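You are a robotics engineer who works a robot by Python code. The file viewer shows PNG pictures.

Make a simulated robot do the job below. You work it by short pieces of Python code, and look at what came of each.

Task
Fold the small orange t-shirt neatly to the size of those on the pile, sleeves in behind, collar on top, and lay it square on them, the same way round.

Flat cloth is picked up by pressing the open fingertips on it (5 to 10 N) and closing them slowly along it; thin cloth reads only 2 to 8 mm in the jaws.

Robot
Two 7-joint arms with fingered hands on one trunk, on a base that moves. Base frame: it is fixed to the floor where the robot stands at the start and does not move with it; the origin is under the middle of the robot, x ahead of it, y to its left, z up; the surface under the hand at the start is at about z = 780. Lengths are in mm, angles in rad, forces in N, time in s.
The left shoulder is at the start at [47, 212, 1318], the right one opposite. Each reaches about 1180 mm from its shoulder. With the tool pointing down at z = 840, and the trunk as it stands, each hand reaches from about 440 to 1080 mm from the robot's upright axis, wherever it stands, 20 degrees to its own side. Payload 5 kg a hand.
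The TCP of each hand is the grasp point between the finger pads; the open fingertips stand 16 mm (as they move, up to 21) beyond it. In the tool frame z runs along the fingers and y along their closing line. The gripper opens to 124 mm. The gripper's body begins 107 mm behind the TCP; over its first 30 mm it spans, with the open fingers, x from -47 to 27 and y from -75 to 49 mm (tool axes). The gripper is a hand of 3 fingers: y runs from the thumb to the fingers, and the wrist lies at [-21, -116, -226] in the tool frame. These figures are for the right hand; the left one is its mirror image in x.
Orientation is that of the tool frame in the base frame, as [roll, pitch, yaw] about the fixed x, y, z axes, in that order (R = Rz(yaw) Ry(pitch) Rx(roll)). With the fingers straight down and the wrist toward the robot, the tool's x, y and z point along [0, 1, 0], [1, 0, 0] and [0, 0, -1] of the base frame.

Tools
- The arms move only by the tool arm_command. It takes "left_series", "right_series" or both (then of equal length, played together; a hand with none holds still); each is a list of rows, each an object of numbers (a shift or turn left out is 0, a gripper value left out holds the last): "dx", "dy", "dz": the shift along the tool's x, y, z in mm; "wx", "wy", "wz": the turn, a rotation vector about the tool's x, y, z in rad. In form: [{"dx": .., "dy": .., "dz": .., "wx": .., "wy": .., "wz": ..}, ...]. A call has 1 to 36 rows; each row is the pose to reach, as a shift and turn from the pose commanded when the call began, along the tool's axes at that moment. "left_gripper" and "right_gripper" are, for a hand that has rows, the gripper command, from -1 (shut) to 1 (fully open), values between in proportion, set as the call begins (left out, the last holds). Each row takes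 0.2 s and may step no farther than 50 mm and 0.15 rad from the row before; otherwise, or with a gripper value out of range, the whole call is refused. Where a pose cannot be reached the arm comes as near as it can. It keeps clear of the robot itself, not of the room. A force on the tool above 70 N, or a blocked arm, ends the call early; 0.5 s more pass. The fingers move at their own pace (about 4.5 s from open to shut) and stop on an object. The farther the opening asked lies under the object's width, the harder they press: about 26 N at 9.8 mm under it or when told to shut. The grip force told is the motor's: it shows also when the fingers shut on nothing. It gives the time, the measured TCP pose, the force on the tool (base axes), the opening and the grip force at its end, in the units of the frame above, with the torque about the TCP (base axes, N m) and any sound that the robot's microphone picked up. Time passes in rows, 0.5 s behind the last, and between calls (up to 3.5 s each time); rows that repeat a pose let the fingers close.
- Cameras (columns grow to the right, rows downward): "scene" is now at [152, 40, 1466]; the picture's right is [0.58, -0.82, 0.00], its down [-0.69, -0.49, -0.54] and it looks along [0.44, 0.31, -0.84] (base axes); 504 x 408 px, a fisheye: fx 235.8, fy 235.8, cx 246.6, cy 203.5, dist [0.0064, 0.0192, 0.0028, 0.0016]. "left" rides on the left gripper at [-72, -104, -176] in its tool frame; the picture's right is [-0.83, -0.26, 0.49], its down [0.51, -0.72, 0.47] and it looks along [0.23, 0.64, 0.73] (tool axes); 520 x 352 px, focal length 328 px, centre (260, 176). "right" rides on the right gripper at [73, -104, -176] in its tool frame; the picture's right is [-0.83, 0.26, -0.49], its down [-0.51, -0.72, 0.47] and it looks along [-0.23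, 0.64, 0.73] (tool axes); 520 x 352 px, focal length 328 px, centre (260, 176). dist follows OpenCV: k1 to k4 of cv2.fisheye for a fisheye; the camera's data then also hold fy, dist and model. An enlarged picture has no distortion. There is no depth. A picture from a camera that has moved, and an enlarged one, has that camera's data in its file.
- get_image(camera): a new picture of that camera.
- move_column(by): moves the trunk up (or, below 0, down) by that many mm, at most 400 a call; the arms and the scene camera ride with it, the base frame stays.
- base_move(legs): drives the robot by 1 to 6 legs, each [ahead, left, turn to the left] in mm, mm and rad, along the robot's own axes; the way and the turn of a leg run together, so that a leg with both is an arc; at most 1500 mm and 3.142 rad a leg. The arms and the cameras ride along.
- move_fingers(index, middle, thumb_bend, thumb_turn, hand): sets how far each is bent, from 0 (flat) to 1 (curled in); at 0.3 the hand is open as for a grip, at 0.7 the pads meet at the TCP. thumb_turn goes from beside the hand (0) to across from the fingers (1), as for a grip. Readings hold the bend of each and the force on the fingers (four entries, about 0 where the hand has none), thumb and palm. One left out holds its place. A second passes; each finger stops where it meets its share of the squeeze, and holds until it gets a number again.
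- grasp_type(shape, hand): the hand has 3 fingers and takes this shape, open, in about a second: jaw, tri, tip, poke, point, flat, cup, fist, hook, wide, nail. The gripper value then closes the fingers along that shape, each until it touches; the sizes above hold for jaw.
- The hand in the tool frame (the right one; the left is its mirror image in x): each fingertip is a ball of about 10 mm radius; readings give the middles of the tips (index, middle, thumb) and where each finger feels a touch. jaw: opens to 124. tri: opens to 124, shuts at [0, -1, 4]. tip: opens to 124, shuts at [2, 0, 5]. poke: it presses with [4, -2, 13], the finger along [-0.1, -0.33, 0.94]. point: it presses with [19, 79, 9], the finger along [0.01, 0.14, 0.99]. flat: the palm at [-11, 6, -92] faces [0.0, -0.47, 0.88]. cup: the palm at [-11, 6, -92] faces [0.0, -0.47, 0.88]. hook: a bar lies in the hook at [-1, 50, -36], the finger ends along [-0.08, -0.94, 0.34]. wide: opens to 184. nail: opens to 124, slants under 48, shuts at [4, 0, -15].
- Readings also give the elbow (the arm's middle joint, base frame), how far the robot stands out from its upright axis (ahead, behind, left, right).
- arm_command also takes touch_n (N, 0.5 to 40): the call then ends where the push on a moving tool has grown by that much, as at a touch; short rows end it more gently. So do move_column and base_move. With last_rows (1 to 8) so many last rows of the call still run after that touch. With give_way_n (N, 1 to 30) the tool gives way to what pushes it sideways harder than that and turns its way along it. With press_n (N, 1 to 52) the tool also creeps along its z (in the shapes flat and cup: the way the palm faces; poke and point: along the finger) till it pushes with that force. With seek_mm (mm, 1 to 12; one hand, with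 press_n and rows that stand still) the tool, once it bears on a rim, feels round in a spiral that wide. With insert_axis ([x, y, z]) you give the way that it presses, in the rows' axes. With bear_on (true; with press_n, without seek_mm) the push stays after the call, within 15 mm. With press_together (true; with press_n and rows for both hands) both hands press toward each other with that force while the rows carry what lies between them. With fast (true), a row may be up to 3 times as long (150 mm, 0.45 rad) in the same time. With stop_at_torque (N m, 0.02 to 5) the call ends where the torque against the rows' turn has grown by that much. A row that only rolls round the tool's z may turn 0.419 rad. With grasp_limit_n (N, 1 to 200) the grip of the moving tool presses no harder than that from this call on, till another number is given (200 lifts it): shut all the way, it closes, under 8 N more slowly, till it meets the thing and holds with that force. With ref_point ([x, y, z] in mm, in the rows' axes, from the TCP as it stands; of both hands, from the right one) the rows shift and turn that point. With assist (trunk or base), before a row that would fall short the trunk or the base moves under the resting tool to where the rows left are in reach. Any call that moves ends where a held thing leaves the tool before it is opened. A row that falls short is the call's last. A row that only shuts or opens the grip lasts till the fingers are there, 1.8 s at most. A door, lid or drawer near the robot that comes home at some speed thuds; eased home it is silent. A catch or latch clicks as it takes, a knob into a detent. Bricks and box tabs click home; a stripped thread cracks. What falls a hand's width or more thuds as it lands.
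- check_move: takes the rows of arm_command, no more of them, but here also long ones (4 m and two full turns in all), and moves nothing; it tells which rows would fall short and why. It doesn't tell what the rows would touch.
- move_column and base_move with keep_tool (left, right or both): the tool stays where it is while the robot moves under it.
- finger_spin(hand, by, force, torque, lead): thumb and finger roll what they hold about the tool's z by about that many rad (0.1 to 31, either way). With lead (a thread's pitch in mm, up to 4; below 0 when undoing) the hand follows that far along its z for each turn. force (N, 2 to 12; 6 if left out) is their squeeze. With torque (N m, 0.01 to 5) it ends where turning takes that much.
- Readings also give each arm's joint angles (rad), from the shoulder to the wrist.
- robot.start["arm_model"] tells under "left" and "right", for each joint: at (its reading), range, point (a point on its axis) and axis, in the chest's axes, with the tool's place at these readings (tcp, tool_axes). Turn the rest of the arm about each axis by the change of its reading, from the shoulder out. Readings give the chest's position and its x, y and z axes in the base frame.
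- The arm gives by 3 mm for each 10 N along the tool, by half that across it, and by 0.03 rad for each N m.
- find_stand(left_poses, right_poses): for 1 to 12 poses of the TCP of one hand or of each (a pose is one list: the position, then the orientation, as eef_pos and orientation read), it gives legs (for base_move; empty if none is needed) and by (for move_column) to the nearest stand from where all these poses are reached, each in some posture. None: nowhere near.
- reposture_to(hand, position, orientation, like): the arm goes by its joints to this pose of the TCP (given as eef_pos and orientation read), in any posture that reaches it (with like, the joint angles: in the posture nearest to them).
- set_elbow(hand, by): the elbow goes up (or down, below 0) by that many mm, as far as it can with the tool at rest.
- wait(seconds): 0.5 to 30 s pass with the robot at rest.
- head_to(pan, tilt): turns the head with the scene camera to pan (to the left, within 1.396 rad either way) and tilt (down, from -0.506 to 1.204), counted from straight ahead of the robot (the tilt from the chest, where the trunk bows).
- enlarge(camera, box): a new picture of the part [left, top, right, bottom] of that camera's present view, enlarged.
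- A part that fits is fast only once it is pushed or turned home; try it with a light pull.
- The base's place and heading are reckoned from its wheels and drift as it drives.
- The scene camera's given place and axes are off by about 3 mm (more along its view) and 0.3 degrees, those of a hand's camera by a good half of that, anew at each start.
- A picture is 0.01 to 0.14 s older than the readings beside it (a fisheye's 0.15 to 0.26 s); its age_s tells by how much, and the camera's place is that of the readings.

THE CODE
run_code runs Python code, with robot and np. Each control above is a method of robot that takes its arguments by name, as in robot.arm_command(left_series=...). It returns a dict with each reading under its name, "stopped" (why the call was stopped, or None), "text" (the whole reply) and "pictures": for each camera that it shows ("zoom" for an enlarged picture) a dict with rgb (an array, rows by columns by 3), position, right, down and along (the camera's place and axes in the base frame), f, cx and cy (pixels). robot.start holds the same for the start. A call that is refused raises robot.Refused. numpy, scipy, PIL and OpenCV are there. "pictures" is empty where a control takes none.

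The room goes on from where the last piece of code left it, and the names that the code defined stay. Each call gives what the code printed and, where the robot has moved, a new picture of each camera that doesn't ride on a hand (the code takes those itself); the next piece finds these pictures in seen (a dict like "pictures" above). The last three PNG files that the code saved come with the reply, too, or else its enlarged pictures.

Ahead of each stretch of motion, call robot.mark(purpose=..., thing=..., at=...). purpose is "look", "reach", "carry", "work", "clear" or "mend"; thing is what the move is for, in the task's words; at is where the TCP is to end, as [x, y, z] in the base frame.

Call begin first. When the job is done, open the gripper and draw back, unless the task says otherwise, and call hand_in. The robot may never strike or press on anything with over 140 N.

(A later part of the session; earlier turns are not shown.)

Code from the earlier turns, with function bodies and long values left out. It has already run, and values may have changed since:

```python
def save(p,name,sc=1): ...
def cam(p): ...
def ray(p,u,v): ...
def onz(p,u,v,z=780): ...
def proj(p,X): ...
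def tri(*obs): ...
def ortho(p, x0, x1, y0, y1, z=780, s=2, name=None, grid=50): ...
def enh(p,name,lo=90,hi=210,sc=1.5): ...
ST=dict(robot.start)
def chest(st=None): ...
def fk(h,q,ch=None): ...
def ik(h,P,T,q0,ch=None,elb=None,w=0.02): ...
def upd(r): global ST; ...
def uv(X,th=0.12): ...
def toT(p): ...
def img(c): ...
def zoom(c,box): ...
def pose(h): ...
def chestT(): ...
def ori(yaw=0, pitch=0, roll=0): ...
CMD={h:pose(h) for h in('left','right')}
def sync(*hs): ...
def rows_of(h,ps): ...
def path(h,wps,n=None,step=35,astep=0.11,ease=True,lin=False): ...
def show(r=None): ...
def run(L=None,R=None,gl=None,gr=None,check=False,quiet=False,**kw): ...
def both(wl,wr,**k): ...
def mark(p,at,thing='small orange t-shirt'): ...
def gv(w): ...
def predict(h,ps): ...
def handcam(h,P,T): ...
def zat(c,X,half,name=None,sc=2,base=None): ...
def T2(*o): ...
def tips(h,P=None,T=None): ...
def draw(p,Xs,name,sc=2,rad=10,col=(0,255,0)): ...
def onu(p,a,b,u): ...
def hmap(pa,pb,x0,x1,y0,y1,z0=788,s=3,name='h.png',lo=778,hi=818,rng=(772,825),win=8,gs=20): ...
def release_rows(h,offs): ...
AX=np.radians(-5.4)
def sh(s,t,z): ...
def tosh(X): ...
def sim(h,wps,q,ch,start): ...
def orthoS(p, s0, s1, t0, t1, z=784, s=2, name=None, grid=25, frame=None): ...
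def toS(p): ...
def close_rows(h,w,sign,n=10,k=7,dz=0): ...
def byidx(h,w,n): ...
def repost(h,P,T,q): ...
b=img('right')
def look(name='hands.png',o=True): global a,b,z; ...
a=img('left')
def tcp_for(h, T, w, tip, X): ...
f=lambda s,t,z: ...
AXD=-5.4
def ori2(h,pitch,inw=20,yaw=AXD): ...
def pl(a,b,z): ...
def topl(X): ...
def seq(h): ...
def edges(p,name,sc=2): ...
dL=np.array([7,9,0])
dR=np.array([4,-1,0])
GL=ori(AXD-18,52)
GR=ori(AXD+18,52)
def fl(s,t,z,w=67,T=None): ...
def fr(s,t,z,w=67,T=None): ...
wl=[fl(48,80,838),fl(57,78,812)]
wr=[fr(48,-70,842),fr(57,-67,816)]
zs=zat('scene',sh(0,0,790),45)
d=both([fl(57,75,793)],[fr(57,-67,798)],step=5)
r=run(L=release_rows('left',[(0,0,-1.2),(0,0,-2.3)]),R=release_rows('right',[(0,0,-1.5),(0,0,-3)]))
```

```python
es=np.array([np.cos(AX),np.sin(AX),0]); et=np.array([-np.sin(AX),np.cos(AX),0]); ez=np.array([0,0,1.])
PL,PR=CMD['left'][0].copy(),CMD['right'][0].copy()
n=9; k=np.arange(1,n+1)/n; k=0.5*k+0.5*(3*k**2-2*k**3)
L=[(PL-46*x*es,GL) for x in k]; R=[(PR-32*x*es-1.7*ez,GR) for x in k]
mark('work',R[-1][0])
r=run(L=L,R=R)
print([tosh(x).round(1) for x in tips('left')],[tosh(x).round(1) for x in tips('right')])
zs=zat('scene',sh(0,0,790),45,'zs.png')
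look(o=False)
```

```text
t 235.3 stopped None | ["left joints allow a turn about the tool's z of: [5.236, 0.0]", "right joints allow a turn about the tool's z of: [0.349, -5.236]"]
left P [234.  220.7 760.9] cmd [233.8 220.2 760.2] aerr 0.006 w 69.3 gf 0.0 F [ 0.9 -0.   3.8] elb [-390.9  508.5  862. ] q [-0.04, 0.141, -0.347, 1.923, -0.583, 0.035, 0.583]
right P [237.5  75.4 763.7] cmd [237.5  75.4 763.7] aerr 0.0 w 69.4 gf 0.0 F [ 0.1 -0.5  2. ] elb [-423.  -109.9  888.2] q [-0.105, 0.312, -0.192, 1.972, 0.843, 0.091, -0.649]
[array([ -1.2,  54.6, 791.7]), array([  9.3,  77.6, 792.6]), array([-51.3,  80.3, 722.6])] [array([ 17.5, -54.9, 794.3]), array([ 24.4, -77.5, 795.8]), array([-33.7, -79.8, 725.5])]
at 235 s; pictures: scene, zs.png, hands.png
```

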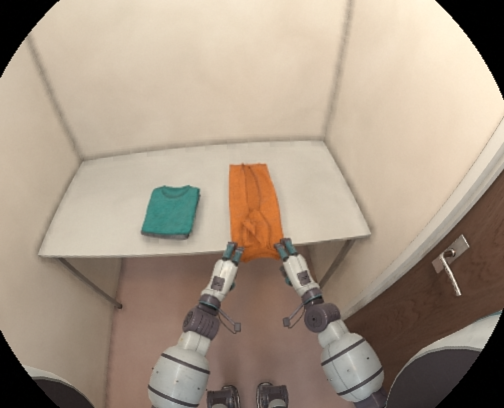

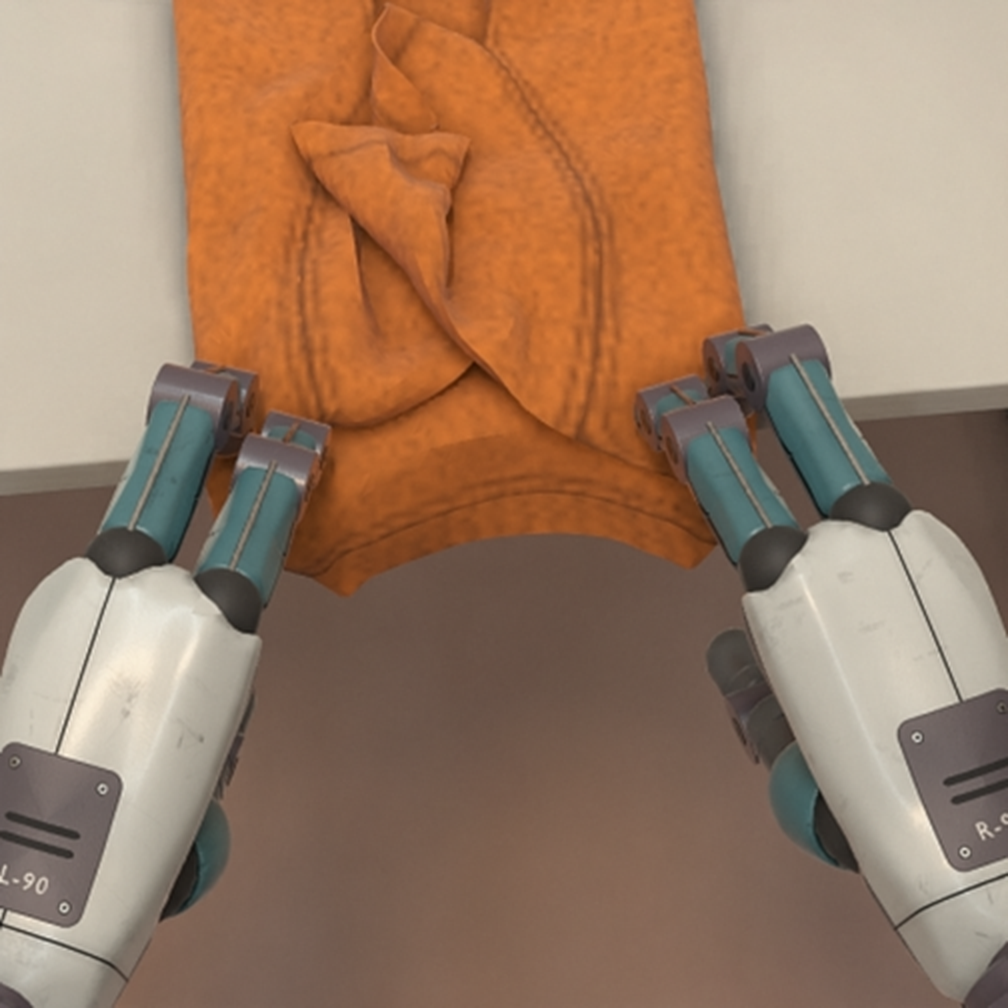

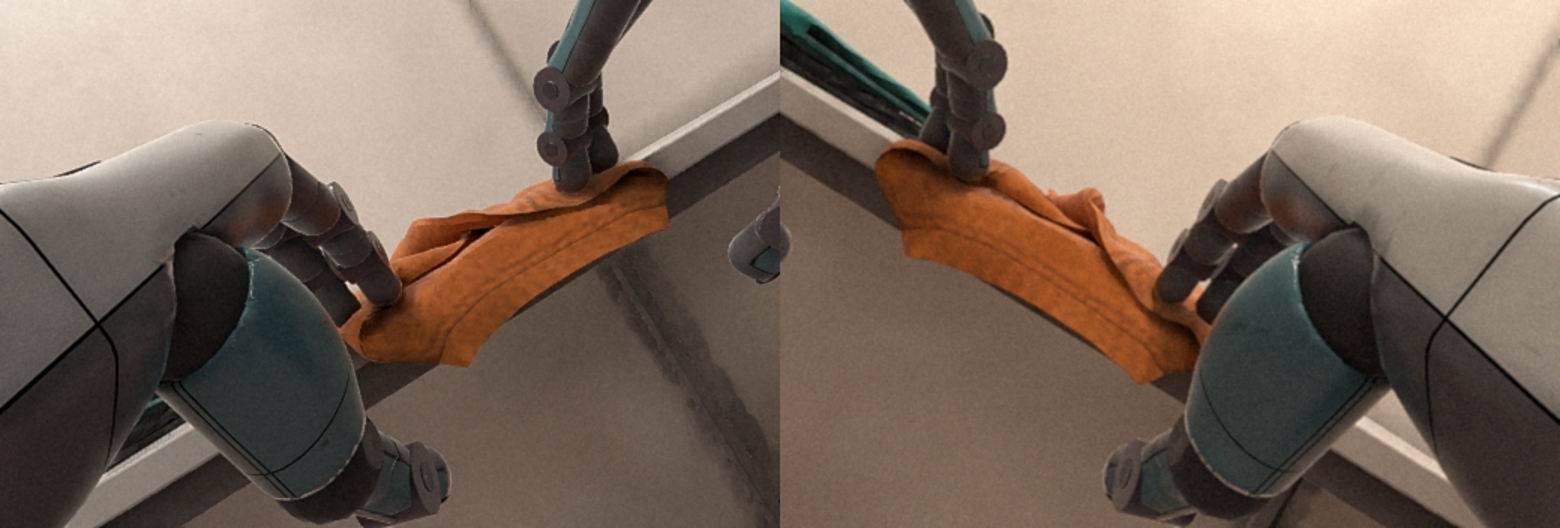

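```python
zl=zat('left',sh(-10,10,770),130,'zl.png'); zr=zat('right',sh(-10,0,770),130,'zr.png')
def shift(p,dv):
    q=dict(p); q['position']=p['position']+dv; return q
aL=shift(a,7*es+9*et+1*ez); bR=shift(b,4*es-1*et-4*ez)
for nm,pa,pb,ps in [('Ltip',(470,365),(125,255),(348,597)),('Rtip',(667,228),(367,383),(692,570))]:
    X,e=tri((aL,pa[0]/1.5,pa[1]/1.5),(bR,pb[0]/1.5,pb[1]/1.5),(zs,ps[0]/2,ps[1]/2)); print(nm,tosh(X),np.round(e,1))
```

```text
Ltip [-17.7  48.3 742.6] [1.9 0.9 1.4]
Rtip [-11.2 -65.9 748.3] [1.1 1.4 0.9]
at 235 s; pictures: zl.png, zr.png
```

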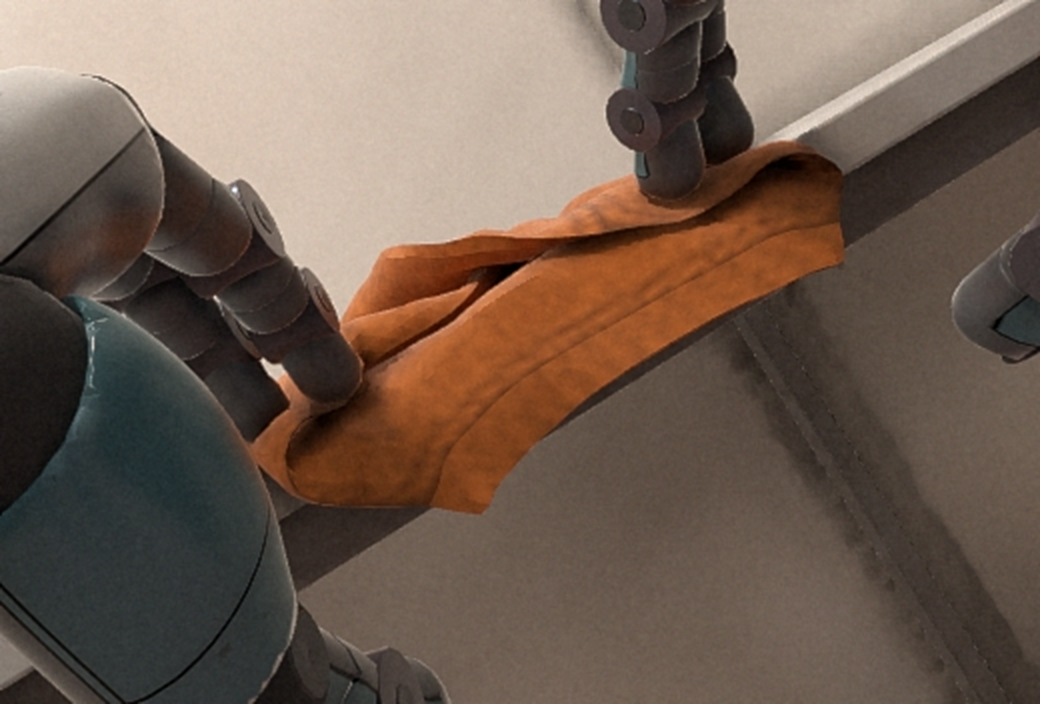

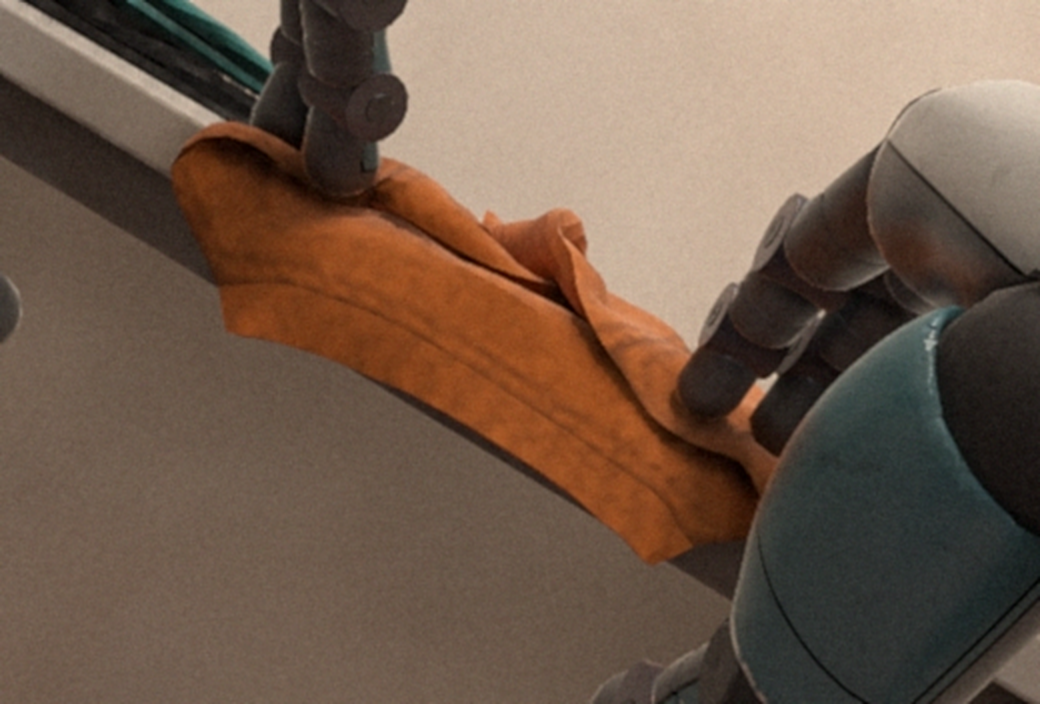

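```python
def edge_rows(h,uth,zf,n=16):
    s=1 if h=='right' else -1
    F0=tips(h)[:2].mean(0); out=[]
    for i in range(1,n+1):
        k=min(1,i/5); k=0.5*k+0.5*(3*k*k-2*k**3)
        T=ori(AXD+s*18,52+28*k); w=max(0,68-5.6*i)
        F=np.array([F0[0],F0[1],F0[2]+(zf-F0[2])*min(1,i/2)])
        P=tcp_for(h,T,w,0,F)
        th=P+T@np.array([0,-(w/2+10.5),4])
        P=P+np.array([uth-th[0],0,0])*(1 if i>=5 else 0)+np.array([1.0*i,0,0])*(0 if i>=5 else 0.5)
        out.append((P,T))
        if i in(1,2,3,4,5,7,9,12,16): print(h,i,round(w),P.round(1),'thumb',(P+T@np.array([0,-(w/2+10.5),4])).round(1),'fing',(P+T@np.array([-3.5*s,w/2+10,5])).round(1))
    return out
L=edge_rows('left',254.5,795); R=edge_rows('right',258.4,799.5)
predict('left',L); predict('right',R)
run(L=L,R=R,check=True)
```

```text
left 1 62 [238.3 218.9 762.1] thumb [220.1 226.8 725.2] fing [264.5 211.4 793.6]
left 2 57 [243.3 217.  763.2] thumb [230.1 222.7 726.9] fing [265.  211.4 795. ]
left 3 51 [248.4 215.  763.4] thumb [240.2 218.6 728.2] fing [265.5 211.4 795. ]
left 4 46 [252.8 213.3 764.4] thumb [248.8 215.1 731.2] fing [266.  211.4 795. ]
left 5 40 [255.7 212.2 766.3] thumb [254.5 212.8 735.6] fing [266.4 211.4 795. ]
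left 7 29 [254.9 211.8 771.8] thumb [254.5 212.  746.6] fing [264.7 211.4 795. ]
left 9 18 [254.  211.5 777.4] thumb [254.5 211.2 757.7] fing [262.9 211.4 795. ]
left 12 1 [252.6 210.9 785.6] thumb [254.5 210.1 774.2] fing [260.2 211.4 795. ]
left 16 0 [252.6 210.8 786. ] thumb [254.5 210.  775. ] fing [260.1 211.4 795. ]
right 1 62 [241.8  75.6 765.8] thumb [222.4  71.3 728.9] fing [268.9  78.1 797.3]
right 2 57 [247.1  76.7 767.7] thumb [233.   73.6 731.4] fing [269.4  78.1 799.5]
right 3 51 [252.4  77.8 767.9] thumb [243.7  75.9 732.7] fing [269.9  78.1 799.5]
right 4 46 [257.1  78.7 768.9] thumb [252.8  77.8 735.7] fing [270.4  78.1 799.5]
right 5 40 [259.7  79.3 770.8] thumb [258.4  79.  740.1] fing [270.4  78.1 799.5]
right 7 29 [258.8  79.5 776.3] thumb [258.4  79.5 751.1] fing [268.5  78.1 799.5]
right 9 18 [257.8  79.8 781.9] thumb [258.4  79.9 762.2] fing [266.6  78.1 799.5]
right 12 1 [256.4  80.1 790.1] thumb [258.4  80.5 778.7] fing [263.7  78.1 799.5]
right 16 0 [256.3  80.1 790.5] thumb [258.4  80.6 779.5] fing [263.6  78.1 799.5]
left 0 [238.3 218.9 762.1] [-0.05, 0.08, -0.3, 1.88, -0.59, 0.16, 0.55] 0.0 elb [-398.2  480.1  861.4]
left 4 [255.7 212.2 766.3] [0.02, -0.11, -0.13, 1.57, -0.47, 0.81, 0.34] 0.0 elb [-364.4  395.9  854.2]
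left 8 [254.  211.5 777.4] [0.01, -0.11, -0.13, 1.6, -0.47, 0.78, 0.35] 0.0 elb [-369.7  396.7  855.4]
left 12 [252.6 210.8 786. ] [-0.0, -0.11, -0.14, 1.63, -0.48, 0.77, 0.35] 0.0 elb [-373.7  397.4  856.4]
left 15 [252.6 210.8 786. ] [-0.0, -0.11, -0.14, 1.63, -0.48, 0.77, 0.35] 0.0 elb [-373.7  397.4  856.4]
right 0 [241.8  75.6 765.8] [-0.07, 0.39, -0.27, 1.93, 0.82, 0.24, -0.58] 0.0 elb [-407.4 -142.   893.3]
right 4 [259.7  79.3 770.8] [0.1, 0.46, -0.49, 1.63, 0.6, 0.87, -0.32] 0.0 elb [-331.9 -169.7  885.9]
right 8 [257.8  79.8 781.9] [0.09, 0.47, -0.48, 1.66, 0.61, 0.85, -0.33] 0.0 elb [-336.9 -172.2  887.9]
right 12 [256.3  80.1 790.5] [0.08, 0.47, -0.48, 1.69, 0.62, 0.84, -0.34] 0.0 elb [-340.8 -174.   889.4]
right 15 [256.3  80.1 790.5] [0.08, 0.47, -0.48, 1.69, 0.62, 0.84, -0.34] 0.0 elb [-340.8 -174.   889.4]
every row is in reach
left fingertips at the last pose, as now bent (base frame): [[236.0, 228.0, 827.0], [243.0, 251.0, 829.0], [222.0, 241.0, 740.0]]
right fingertips at the last pose, as now bent (base frame): [[255.0, 121.0, 831.0], [261.0, 99.0, 832.0], [242.0, 108.0, 743.0]]
at 235 s; pictures: scene
```

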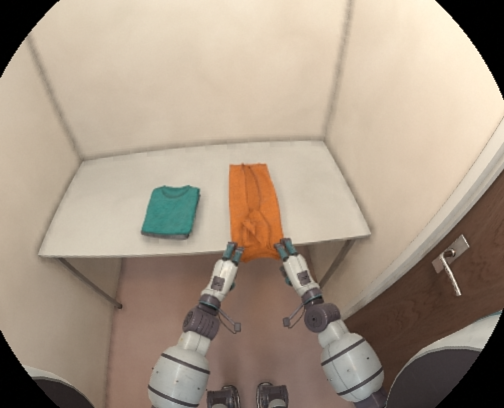

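```python
mark('reach',R[-1][0])
r=run(L=L[:5],R=R[:5],gl=gv(41),gr=gv(41))
print([x.round(1) for x in tips('left')],[x.round(1) for x in tips('right')])
zl=zat('left',sh(0,10,765),130,'zl.png'); zr=zat('right',sh(0,0,765),130,'zr.png')
zs=zat('scene',sh(0,0,790),45,'zs.png')
```

```text
t 238.1 stopped None | ["left joints allow a turn about the tool's z of: [4.538, -0.698]", "right joints allow a turn about the tool's z of: [1.571, -5.061]"]
left P [255.5 212.9 766.1] cmd [255.7 212.2 766.3] aerr 0.005 w 41.3 gf 0.0 F [0.2 0.3 0.5] elb [-311.2  543.5  849.9] q [0.134, 0.23, -0.527, 1.567, 0.281, 0.777, -0.199]
right P [259.5  78.8 771.3] cmd [259.7  79.3 770.8] aerr 0.007 w 33.1 gf 6.4 F [-1.4 -1.2  2.9] elb [-322.1 -184.6  891.1] q [0.124, 0.499, -0.541, 1.625, 0.661, 0.901, -0.353]
[array([261.3, 200.8, 793.5]), array([270.8, 222. , 796.1]), array([255. , 213.3, 736.4])] [array([264.8,  88.2, 791.8]), array([270.7,  64.9, 797. ]), array([257.5,  79.5, 758.4])]
at 239 s; pictures: scene, zl.png, zr.png, zs.png
```

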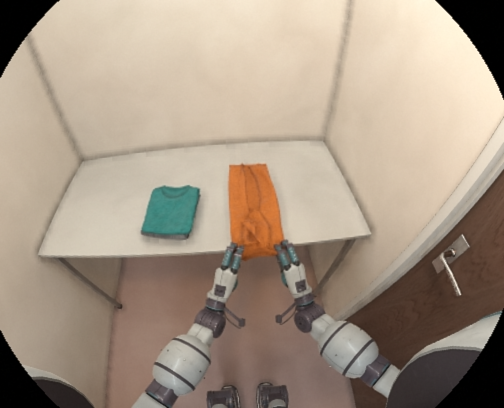

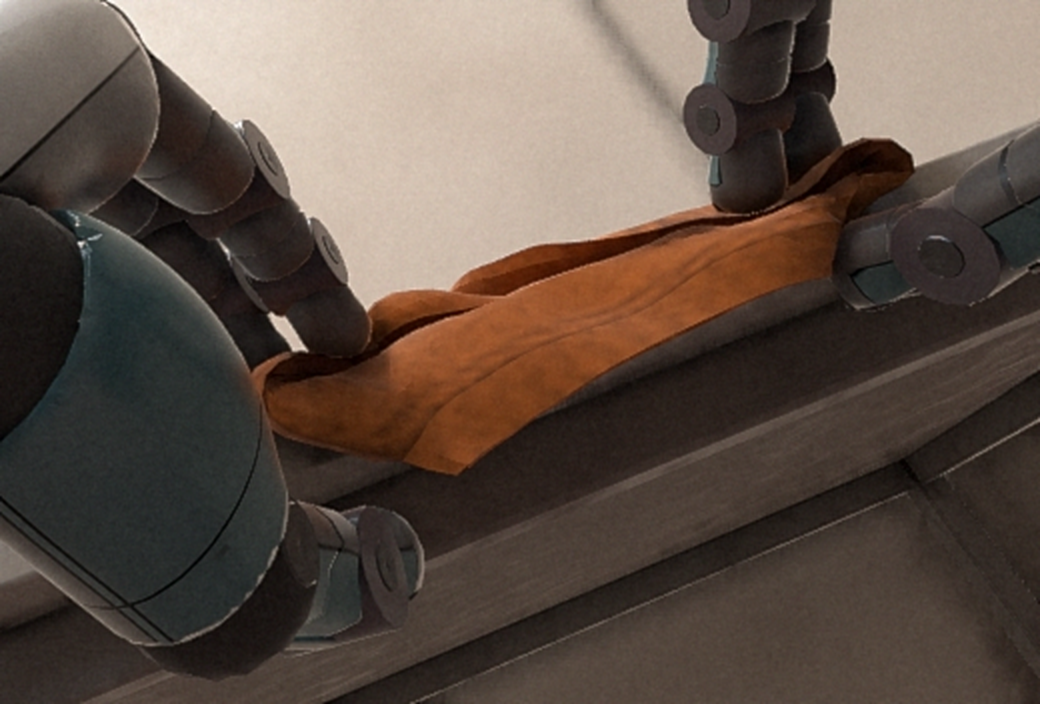

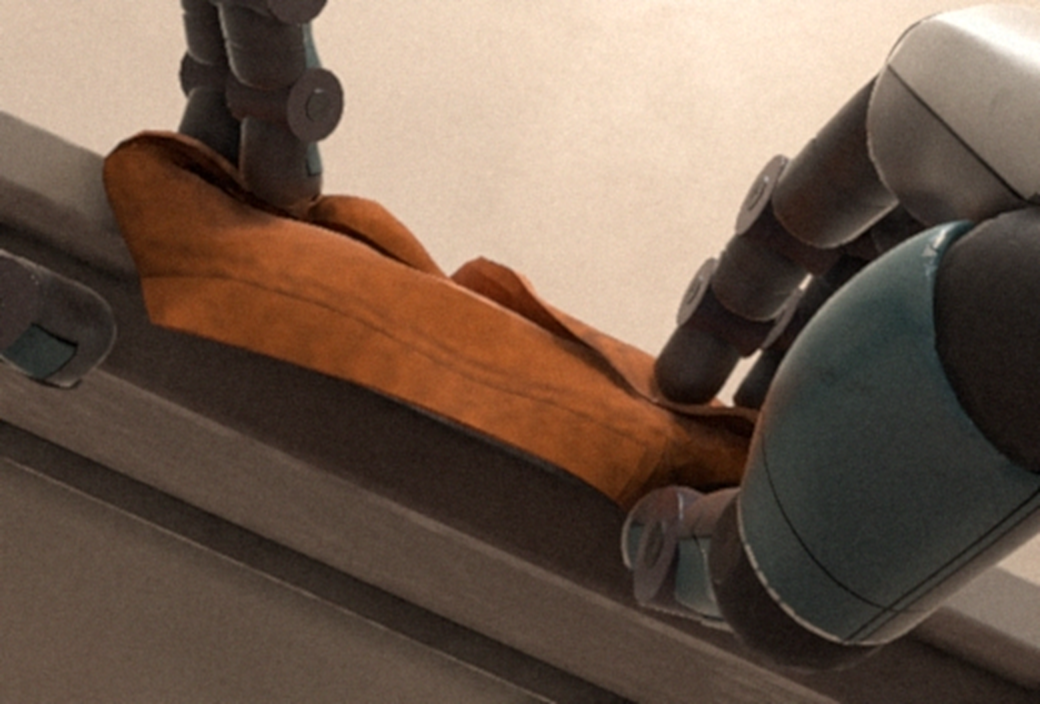

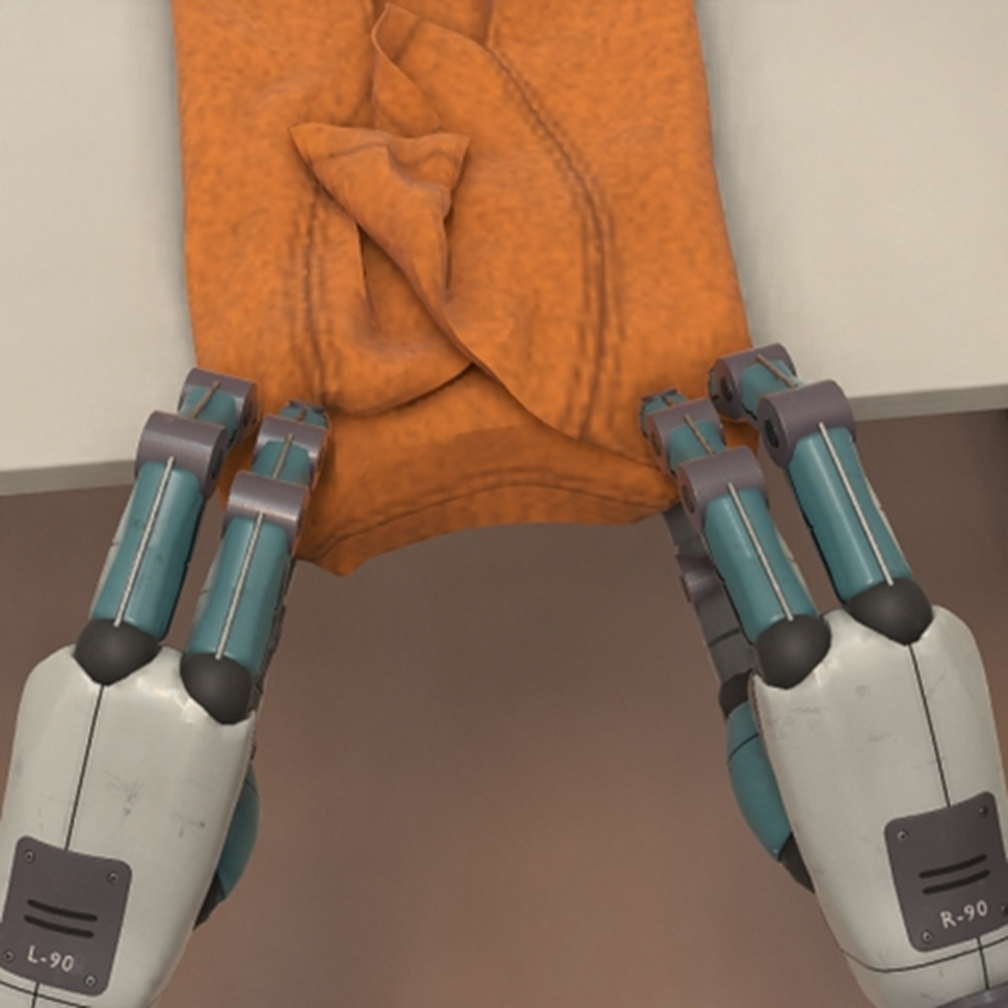

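```python
zL=shift(zl,7*es+9*et+1*ez); zR=shift(zr,4*es-1*et-4*ez)
for nm,pa,pb,ps in [('Ltip',(458,473),(153,322),(346,575)),('Lband',(405,462),(143,277),None),('Lcorner',(272,425),(106,185),None),('Rband',(848,205),(668,425),None),('Rtip?',(832,277),(620,505),(660,517))]:
    obs=[(zL,pa[0]/2,pa[1]/2),(zR,pb[0]/2,pb[1]/2)]+([(zs,ps[0]/2,ps[1]/2)] if ps else [])
    X,e=tri(*obs); print(nm,X.round(1),'off',round(276.3-X[0],1),np.round(e,1))
z1=zat('left',np.array([255,80,765]),45,'zl.png'); z2=zat('right',np.array([255,215,765]),45,'zr.png')
print(ST['right_finger forces'],ST['right_touch'],ST['right_bend'],ST['left_bend'])
```

```text
Ltip [249.4 196.8 741.3] off 26.9 [3.5 2.1 2.6]
Lband [257.5 208.3 750.6] off 18.8 [1.5 1.5]
Lcorner [265.1 233.8 771.1] off 11.2 [3.4 3.4]
Rband [240.8  90.7 763.6] off 35.5 [2.1 2.1]
Rtip? [255.9  92.3 750.8] off 20.4 [5.7 5.1 3. ]
[0.0, 0.1, 0.0, 0.1, 0.0, 0.1] [[13.0, 31.7, 17.2], None, None] [0.64, 0.6, 0.63, 1.0] [0.57, 0.56, 0.57, 1.0]
at 239 s; pictures: zl.png, zr.png
```

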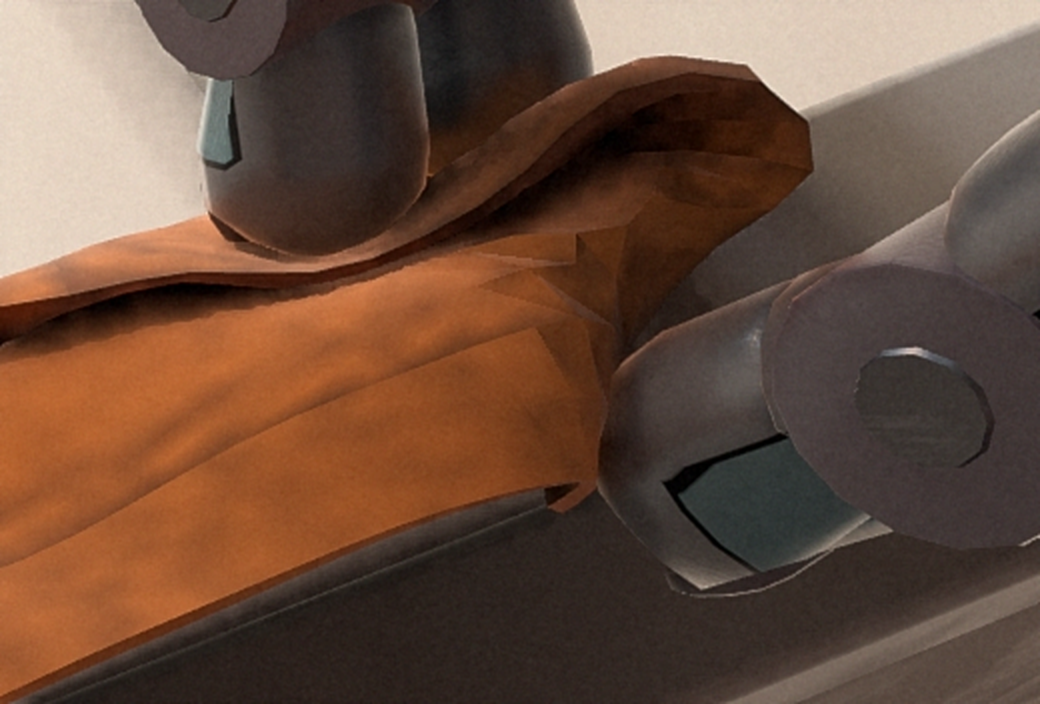

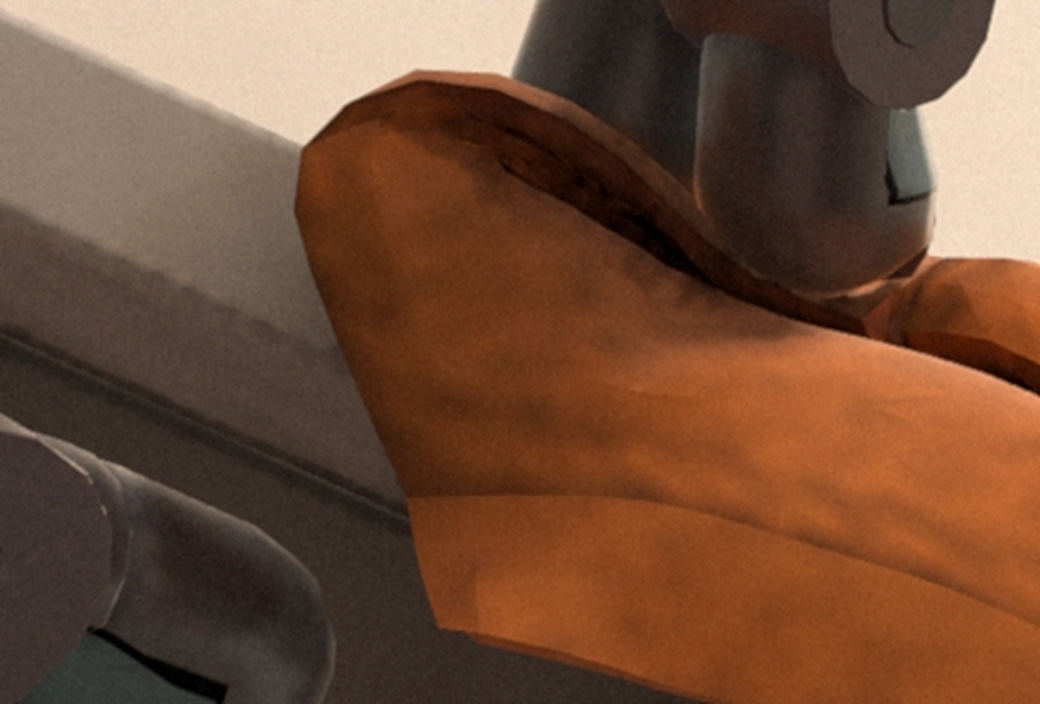

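```python
C,dd=ray(zl,350,455/2); print(C,dd, 'ray z at 276,290,300:',[ (C+dd*(u-C[0])/dd[0])[2].round(1) for u in (268,282,292,302)], 'earlier',[round(811.3-0.256*(u-20.8),1) for u in (268,282,292,302)])
C,dd=ray(zl,350,345/2); print('top underside',(C+dd*(268.5-C[0])/dd[0]))
EL=ori(AXD-18,80); ER=ori(AXD+18,80)
def Fp(h,u,v,z,w=68): 
    T=EL if h=='left' else ER; return (tcp_for(h,T,w,0,np.array([u,v,z])),T)
def Tp(h,u,v,z,w=68):
    T=EL if h=='left' else ER; return (tcp_for(h,T,w,2,np.array([u,v,z])),T)
L=[Fp('left',266,211.4,801,w) for w in (43,47,52,58,63,68)]+[Fp('left',271,211.4,803),Fp('left',277,211.4,802),Fp('left',280,211.4,798),Fp('left',280,211.4,794),Fp('left',280,211.4,790.5)]
R=[Fp('right',269,77.5,805,w) for w in (47,51,55,60,64,68)]+[Fp('right',274,77.5,807),Fp('right',280,77.5,806),Fp('right',283,77.5,802),Fp('right',283,77.5,798),Fp('right',283,77.5,794)]
print([p.round() for p,_ in L]); print([p.round() for p,_ in R])
```

```text
[ 51.  222.8 692.8] [ 0.9 -0.4  0.2] ray z at 276,290,300: [np.float64(731.8), np.float64(734.4), np.float64(736.2), np.float64(738.0)] earlier [748.0, 744.4, 741.9, 739.3]
top underside [268.5 114.8 757.2]
[array([255., 212., 771.]), array([255., 212., 769.]), array([254., 213., 766.]), array([254., 213., 763.]), array([253., 213., 761.]), array([253., 213., 759.]), array([258., 213., 761.]), array([264., 213., 760.]), array([267., 213., 756.]), array([267., 213., 752.]), array([267., 213., 748.])]
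[array([258.,  79., 773.]), array([257.,  78., 771.]), array([257.,  78., 769.]), array([257.,  78., 766.]), array([256.,  78., 765.]), array([256.,  78., 763.]), array([261.,  78., 765.]), array([267.,  78., 764.]), array([270.,  78., 760.]), array([270.,  78., 756.]), array([270.,  78., 752.])]
at 239 s; pictures: none, as the robot has not moved
```

```python
mark('mend',R[-1][0])
r=run(L=L,R=R,gl=gv(69),gr=gv(69))
print([x.round(1) for x in tips('left')],[x.round(1) for x in tips('right')])
zl=zat('left',sh(0,10,765),130,'zl.png'); zr=zat('right',sh(0,0,765),130,'zr.png')
zs=zat('scene',sh(0,0,790),45,'zs.png')
```

```text
t 241.3 stopped None | ["left joints allow a turn about the tool's z of: [4.538, -0.698]", "right joints allow a turn about the tool's z of: [1.571, -5.236]"]
left P [267.  213.3 748.8] cmd [267.1 213.2 748. ] aerr 0.007 w 68.2 gf 0.1 F [-0.2  0.3  4.2] elb [-294.6  538.3  848. ] q [0.169, 0.22, -0.532, 1.496, 0.274, 0.812, -0.18]
right P [269.6  77.9 751.4] cmd [270.   78.2 751.5] aerr 0.005 w 70.9 gf 0.1 F [-0.5 -0.4  3.2] elb [-308.9 -175.7  885.9] q [0.157, 0.48, -0.555, 1.553, 0.644, 0.927, -0.323]
[array([275.6, 200. , 793. ]), array([284.3, 221.8, 793.7]), array([262.9, 215.7, 703.4])] [array([279.6,  89.5, 796.2]), array([286.6,  64.9, 796.2]), array([264.6,  77.3, 706.5])]
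at 241 s; pictures: scene, zl.png, zr.png, zs.png
```

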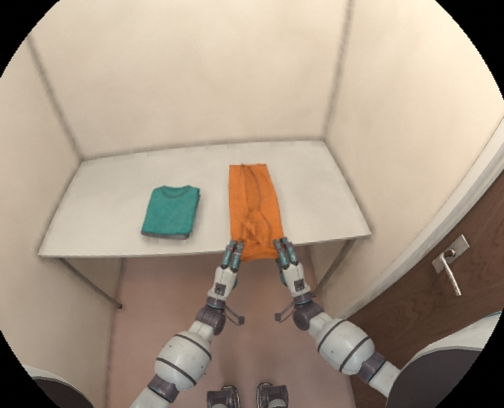

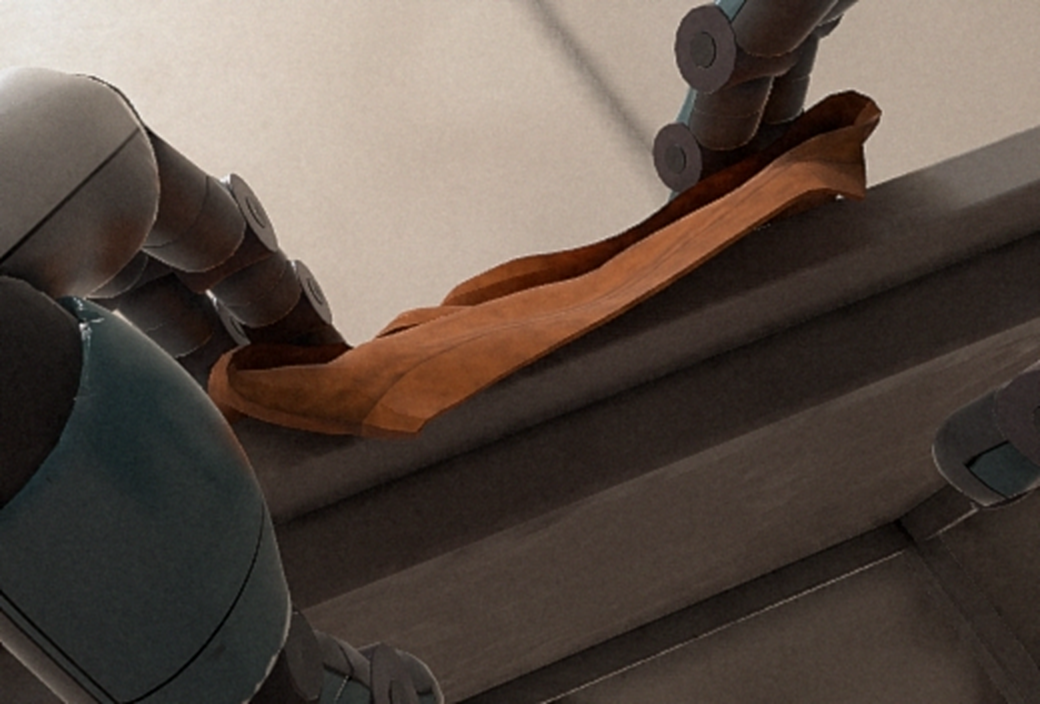

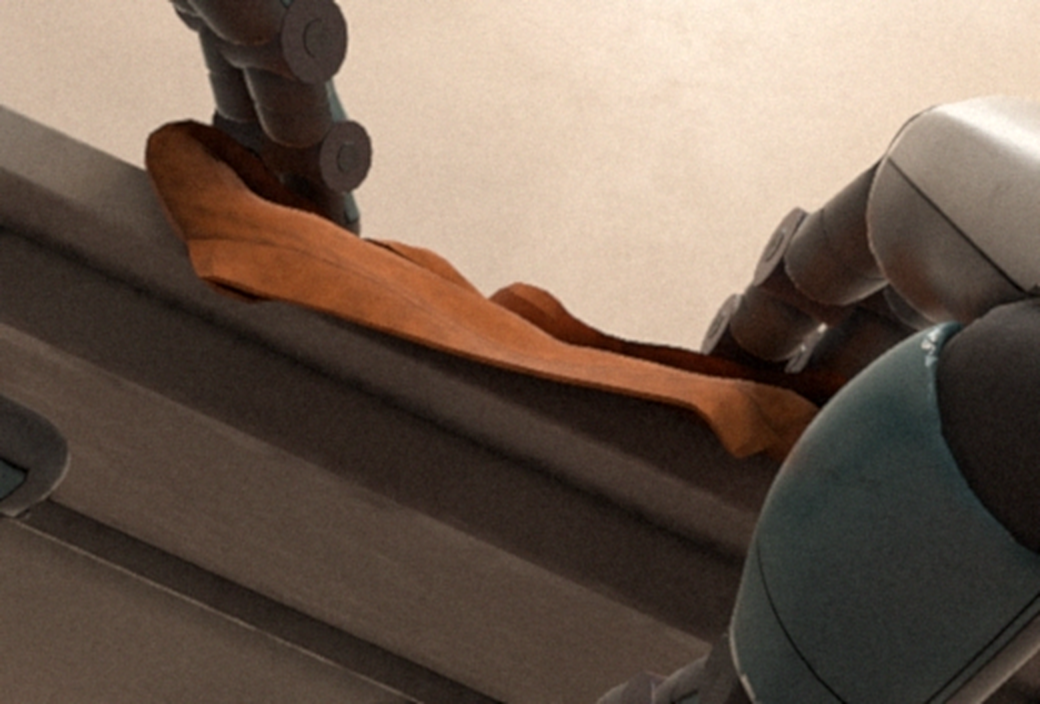

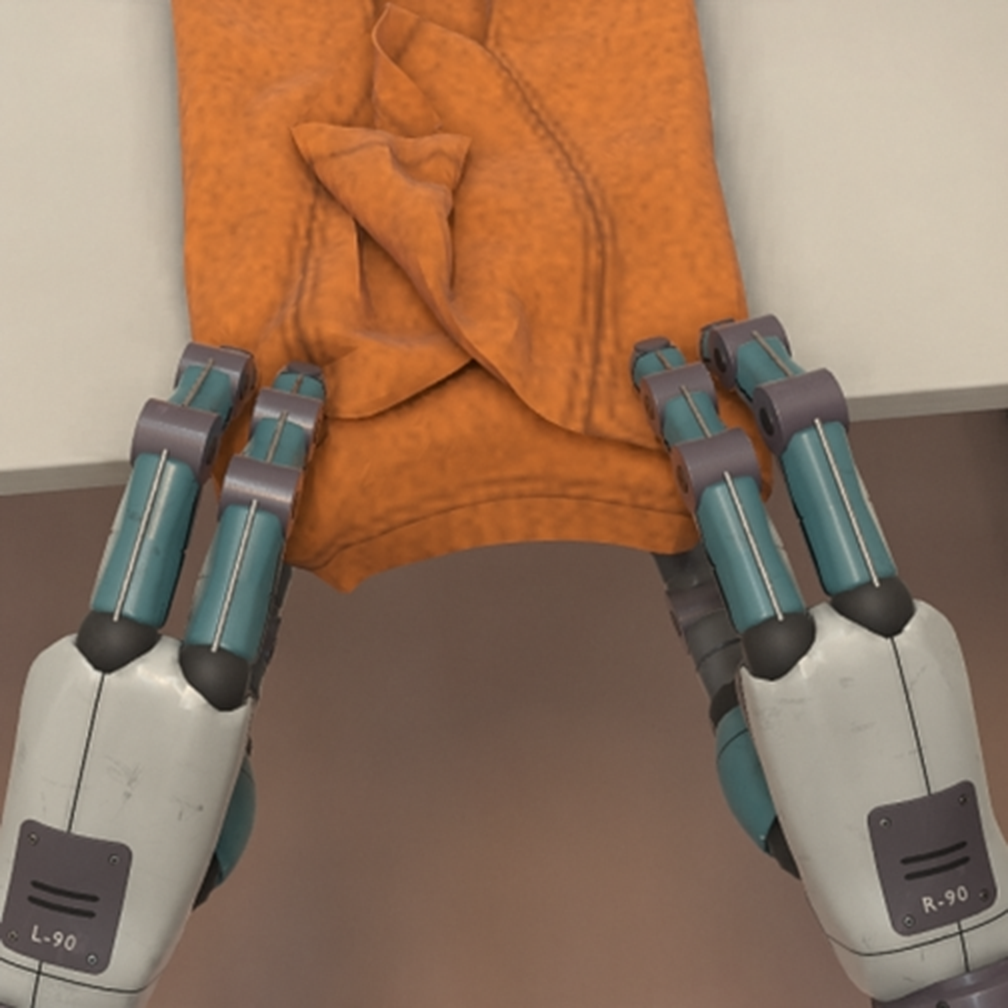

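```python
def meas(lst):
    zL=shift(zl,7*es+9*et+1*ez); zR=shift(zr,4*es-1*et-4*ez)
    for nm,pa,pb,ps in lst:
        obs=([(zL,pa[0]/2,pa[1]/2)] if pa else [])+([(zR,pb[0]/2,pb[1]/2)] if pb else [])+([(zs,ps[0]/2,ps[1]/2)] if ps else [])
        X,e=tri(*obs); print(nm,X.round(1),'off',round(276.3-X[0],1),np.round(e,1))
meas([('Ltip',(417,433),(200,276),(348,592)),('Lband',(362,434),(187,243),None),('Lcorner',(222,390),(148,150),None),('Rtip',(864,197),(738,457),None)])
L=[Fp('left',u,211.4,790.7) for u in (278,274,271,270)]
R=[Fp('right',u,v,794) for u,v in ((281,76.5),(277,74),(274,72),(273,71.5))]
mark('work',R[-1][0])
r=run(L=L,R=R)
print([x.round(1) for x in tips('left')],[x.round(1) for x in tips('right')])
zl=zat('left',sh(0,10,765),130,'zl.png'); zr=zat('right',sh(0,0,765),130,'zr.png')
zs=zat('scene',sh(0,0,790),45,'zs.png')
```

```text
Ltip [241.5 197.3 745.5] off 34.8 [3.9 1.9 2.9]
Lband [254.2 210.  755.8] off 22.1 [1.1 1.1]
Lcorner [260.2 236.3 778.9] off 16.1 [3.8 3.8]
Rtip [241.7  81.4 760.2] off 34.6 [3.2 3.2]
t 242.7 stopped None | ["left joints allow a turn about the tool's z of: [4.538, -0.698]", "right joints allow a turn about the tool's z of: [1.745, -5.236]"]
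left P [257.5 214.4 749.5] cmd [257.5 214.4 749.5] aerr 0.0 w 69.9 gf 0.0 F [1.6 0.5 6.7] elb [-303.6  540.5  849.1] q [0.15, 0.223, -0.531, 1.513, 0.272, 0.813, -0.185]
right P [259.9  72.2 752.4] cmd [260.   72.2 751.5] aerr 0.006 w 69.8 gf 0.0 F [1.1 0.2 5. ] elb [-316.6 -181.   889. ] q [0.138, 0.492, -0.55, 1.567, 0.644, 0.934, -0.321]
[array([267.3, 200.4, 793.4]), array([275.4, 222.9, 792.9]), array([253.5, 216.8, 704.1])] [array([270.2,  82.8, 794.3]), array([276.3,  59.1, 795.4]), array([254.8,  71.6, 707.5])]
at 243 s; pictures: scene, zl.png, zr.png, zs.png
```

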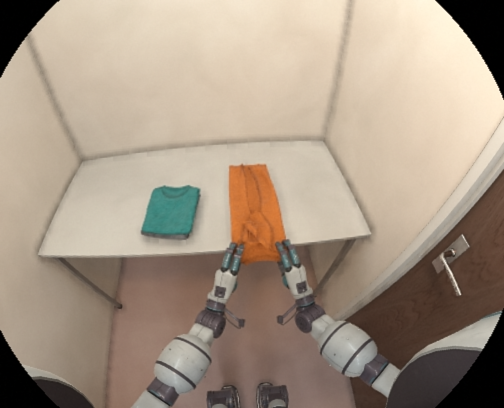

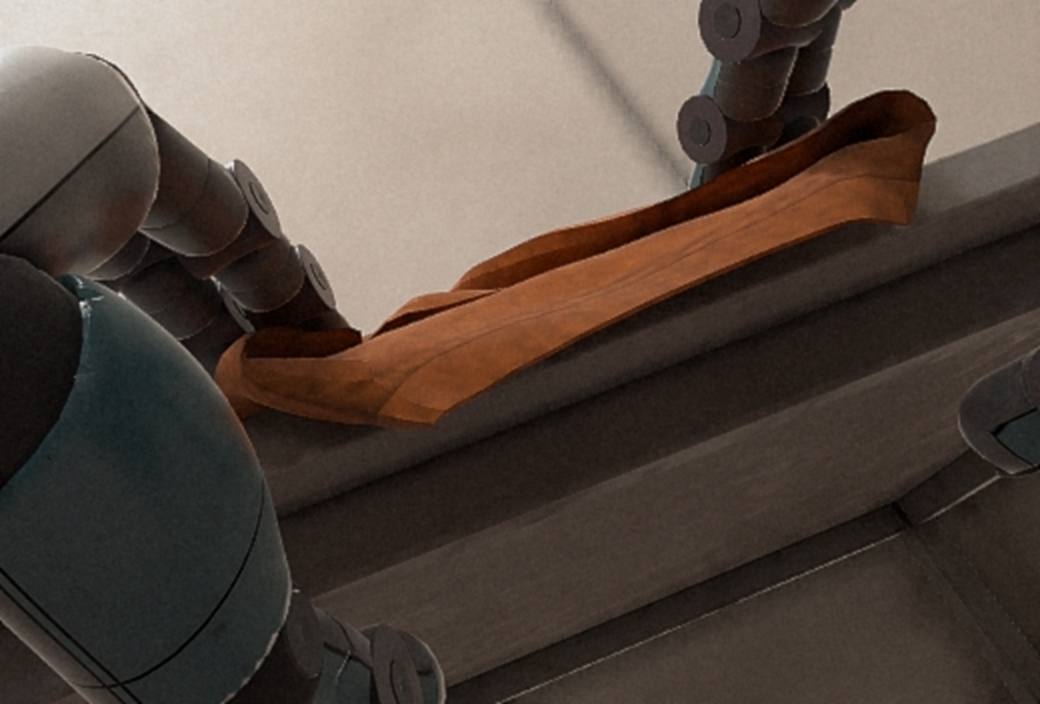

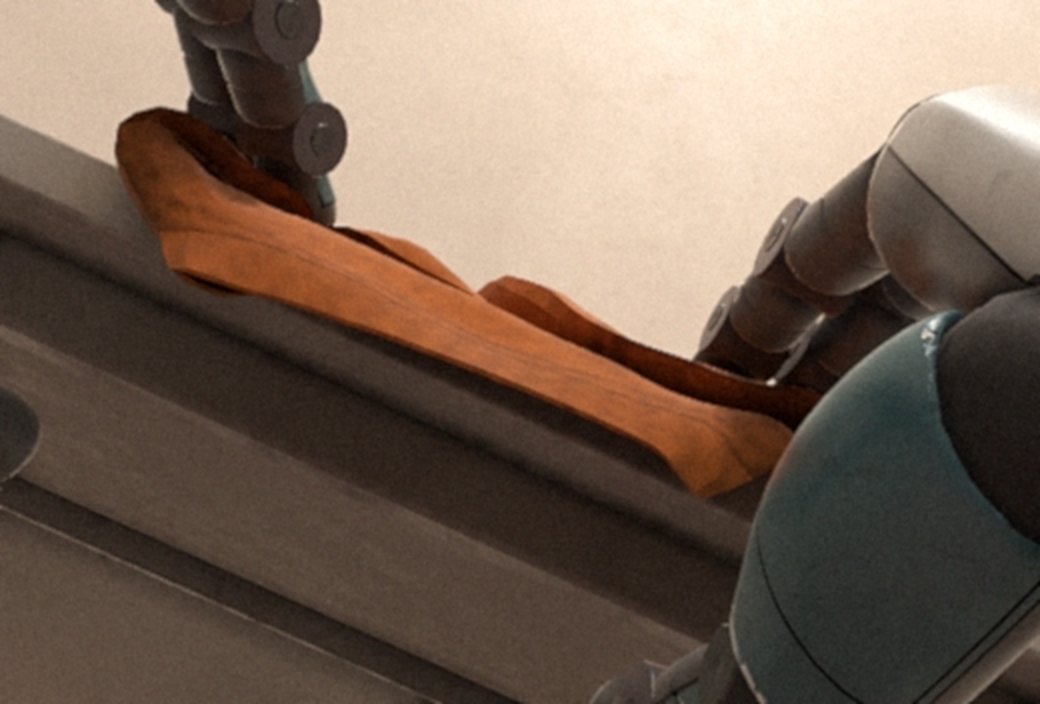

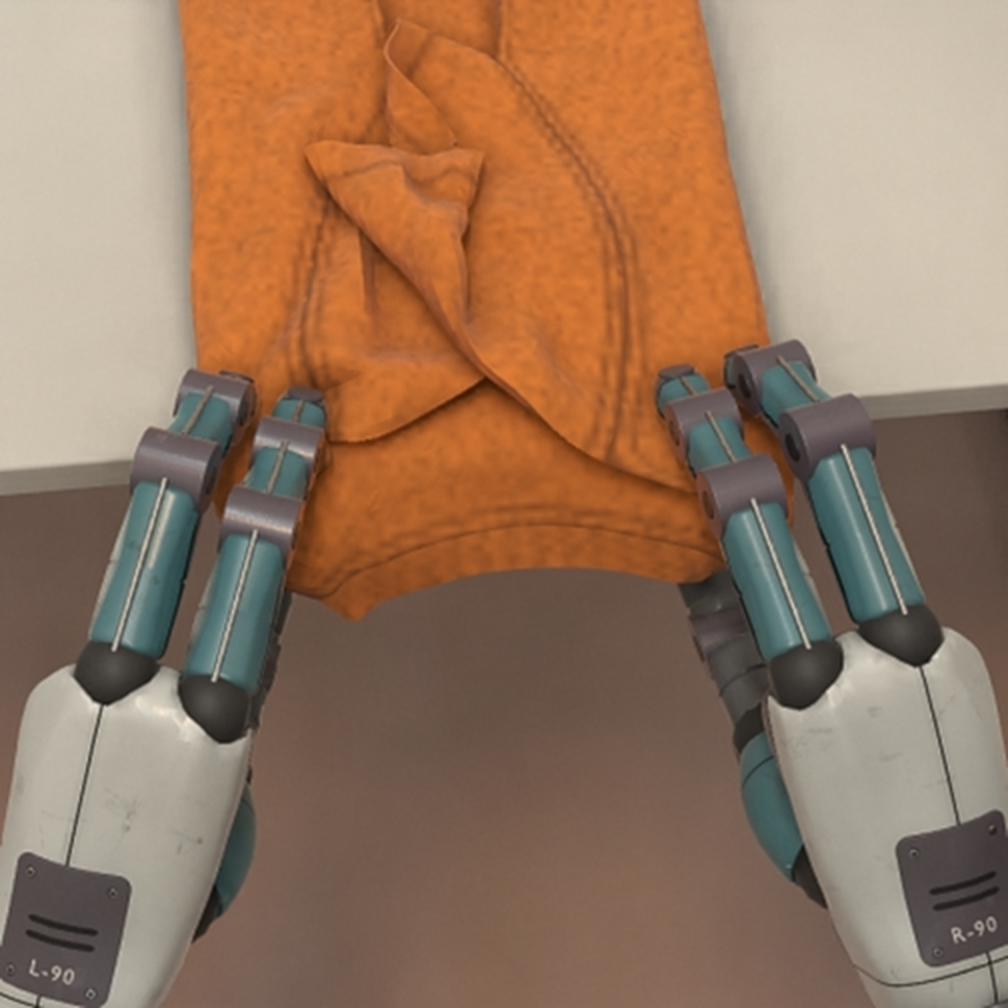

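```python
prof=[(14,706+6),(10,724),(7,737),(9,747),(13.5,756),(16.5,765),(17,772),(16,777)]
L=[Tp('left',268.5-o,215-3*min(1,i/3),z_) for i,(o,z_) in enumerate(prof)]
R=[Tp('right',272.4-o,71.8,z_+4.5) for i,(o,z_) in enumerate(prof)]
mark('reach',R[-1][0])
r=run(L=L,R=R)
print([x.round(1) for x in tips('left')],[x.round(1) for x in tips('right')])
zl=zat('left',sh(0,10,785),130,'zl.png'); zr=zat('right',sh(0,0,785),130,'zr.png')
zs=zat('scene',sh(0,0,790),45,'zs.png')
```

```text
t 245.1 stopped None | ["left joints allow a turn about the tool's z of: [4.363, -0.524]", "right joints allow a turn about the tool's z of: [1.396, -5.061]"]
left P [256.8 209.6 820.3] cmd [256.8 209.6 820.3] aerr 0.0 w 67.3 gf 0.0 F [0.1 0.2 0.7] elb [-327.1  545.2  853. ] q [0.098, 0.23, -0.497, 1.723, 0.288, 0.644, -0.222]
right P [260.3  71.8 824.8] cmd [260.3  71.8 824.8] aerr 0.0 w 68.6 gf 0.0 F [ 0.1 -0.4 -0.7] elb [-338.7 -198.6  902.1] q [0.077, 0.531, -0.48, 1.777, 0.71, 0.791, -0.401]
[array([265.1, 196.6, 862.1]), array([273.1, 218.7, 862.2]), array([252.3, 212.2, 775. ])] [array([270.8,  82.4, 866.6]), array([276.7,  59.4, 867. ]), array([255. ,  71.2, 779.9])]
at 245 s; pictures: scene, zl.png, zr.png, zs.png
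```

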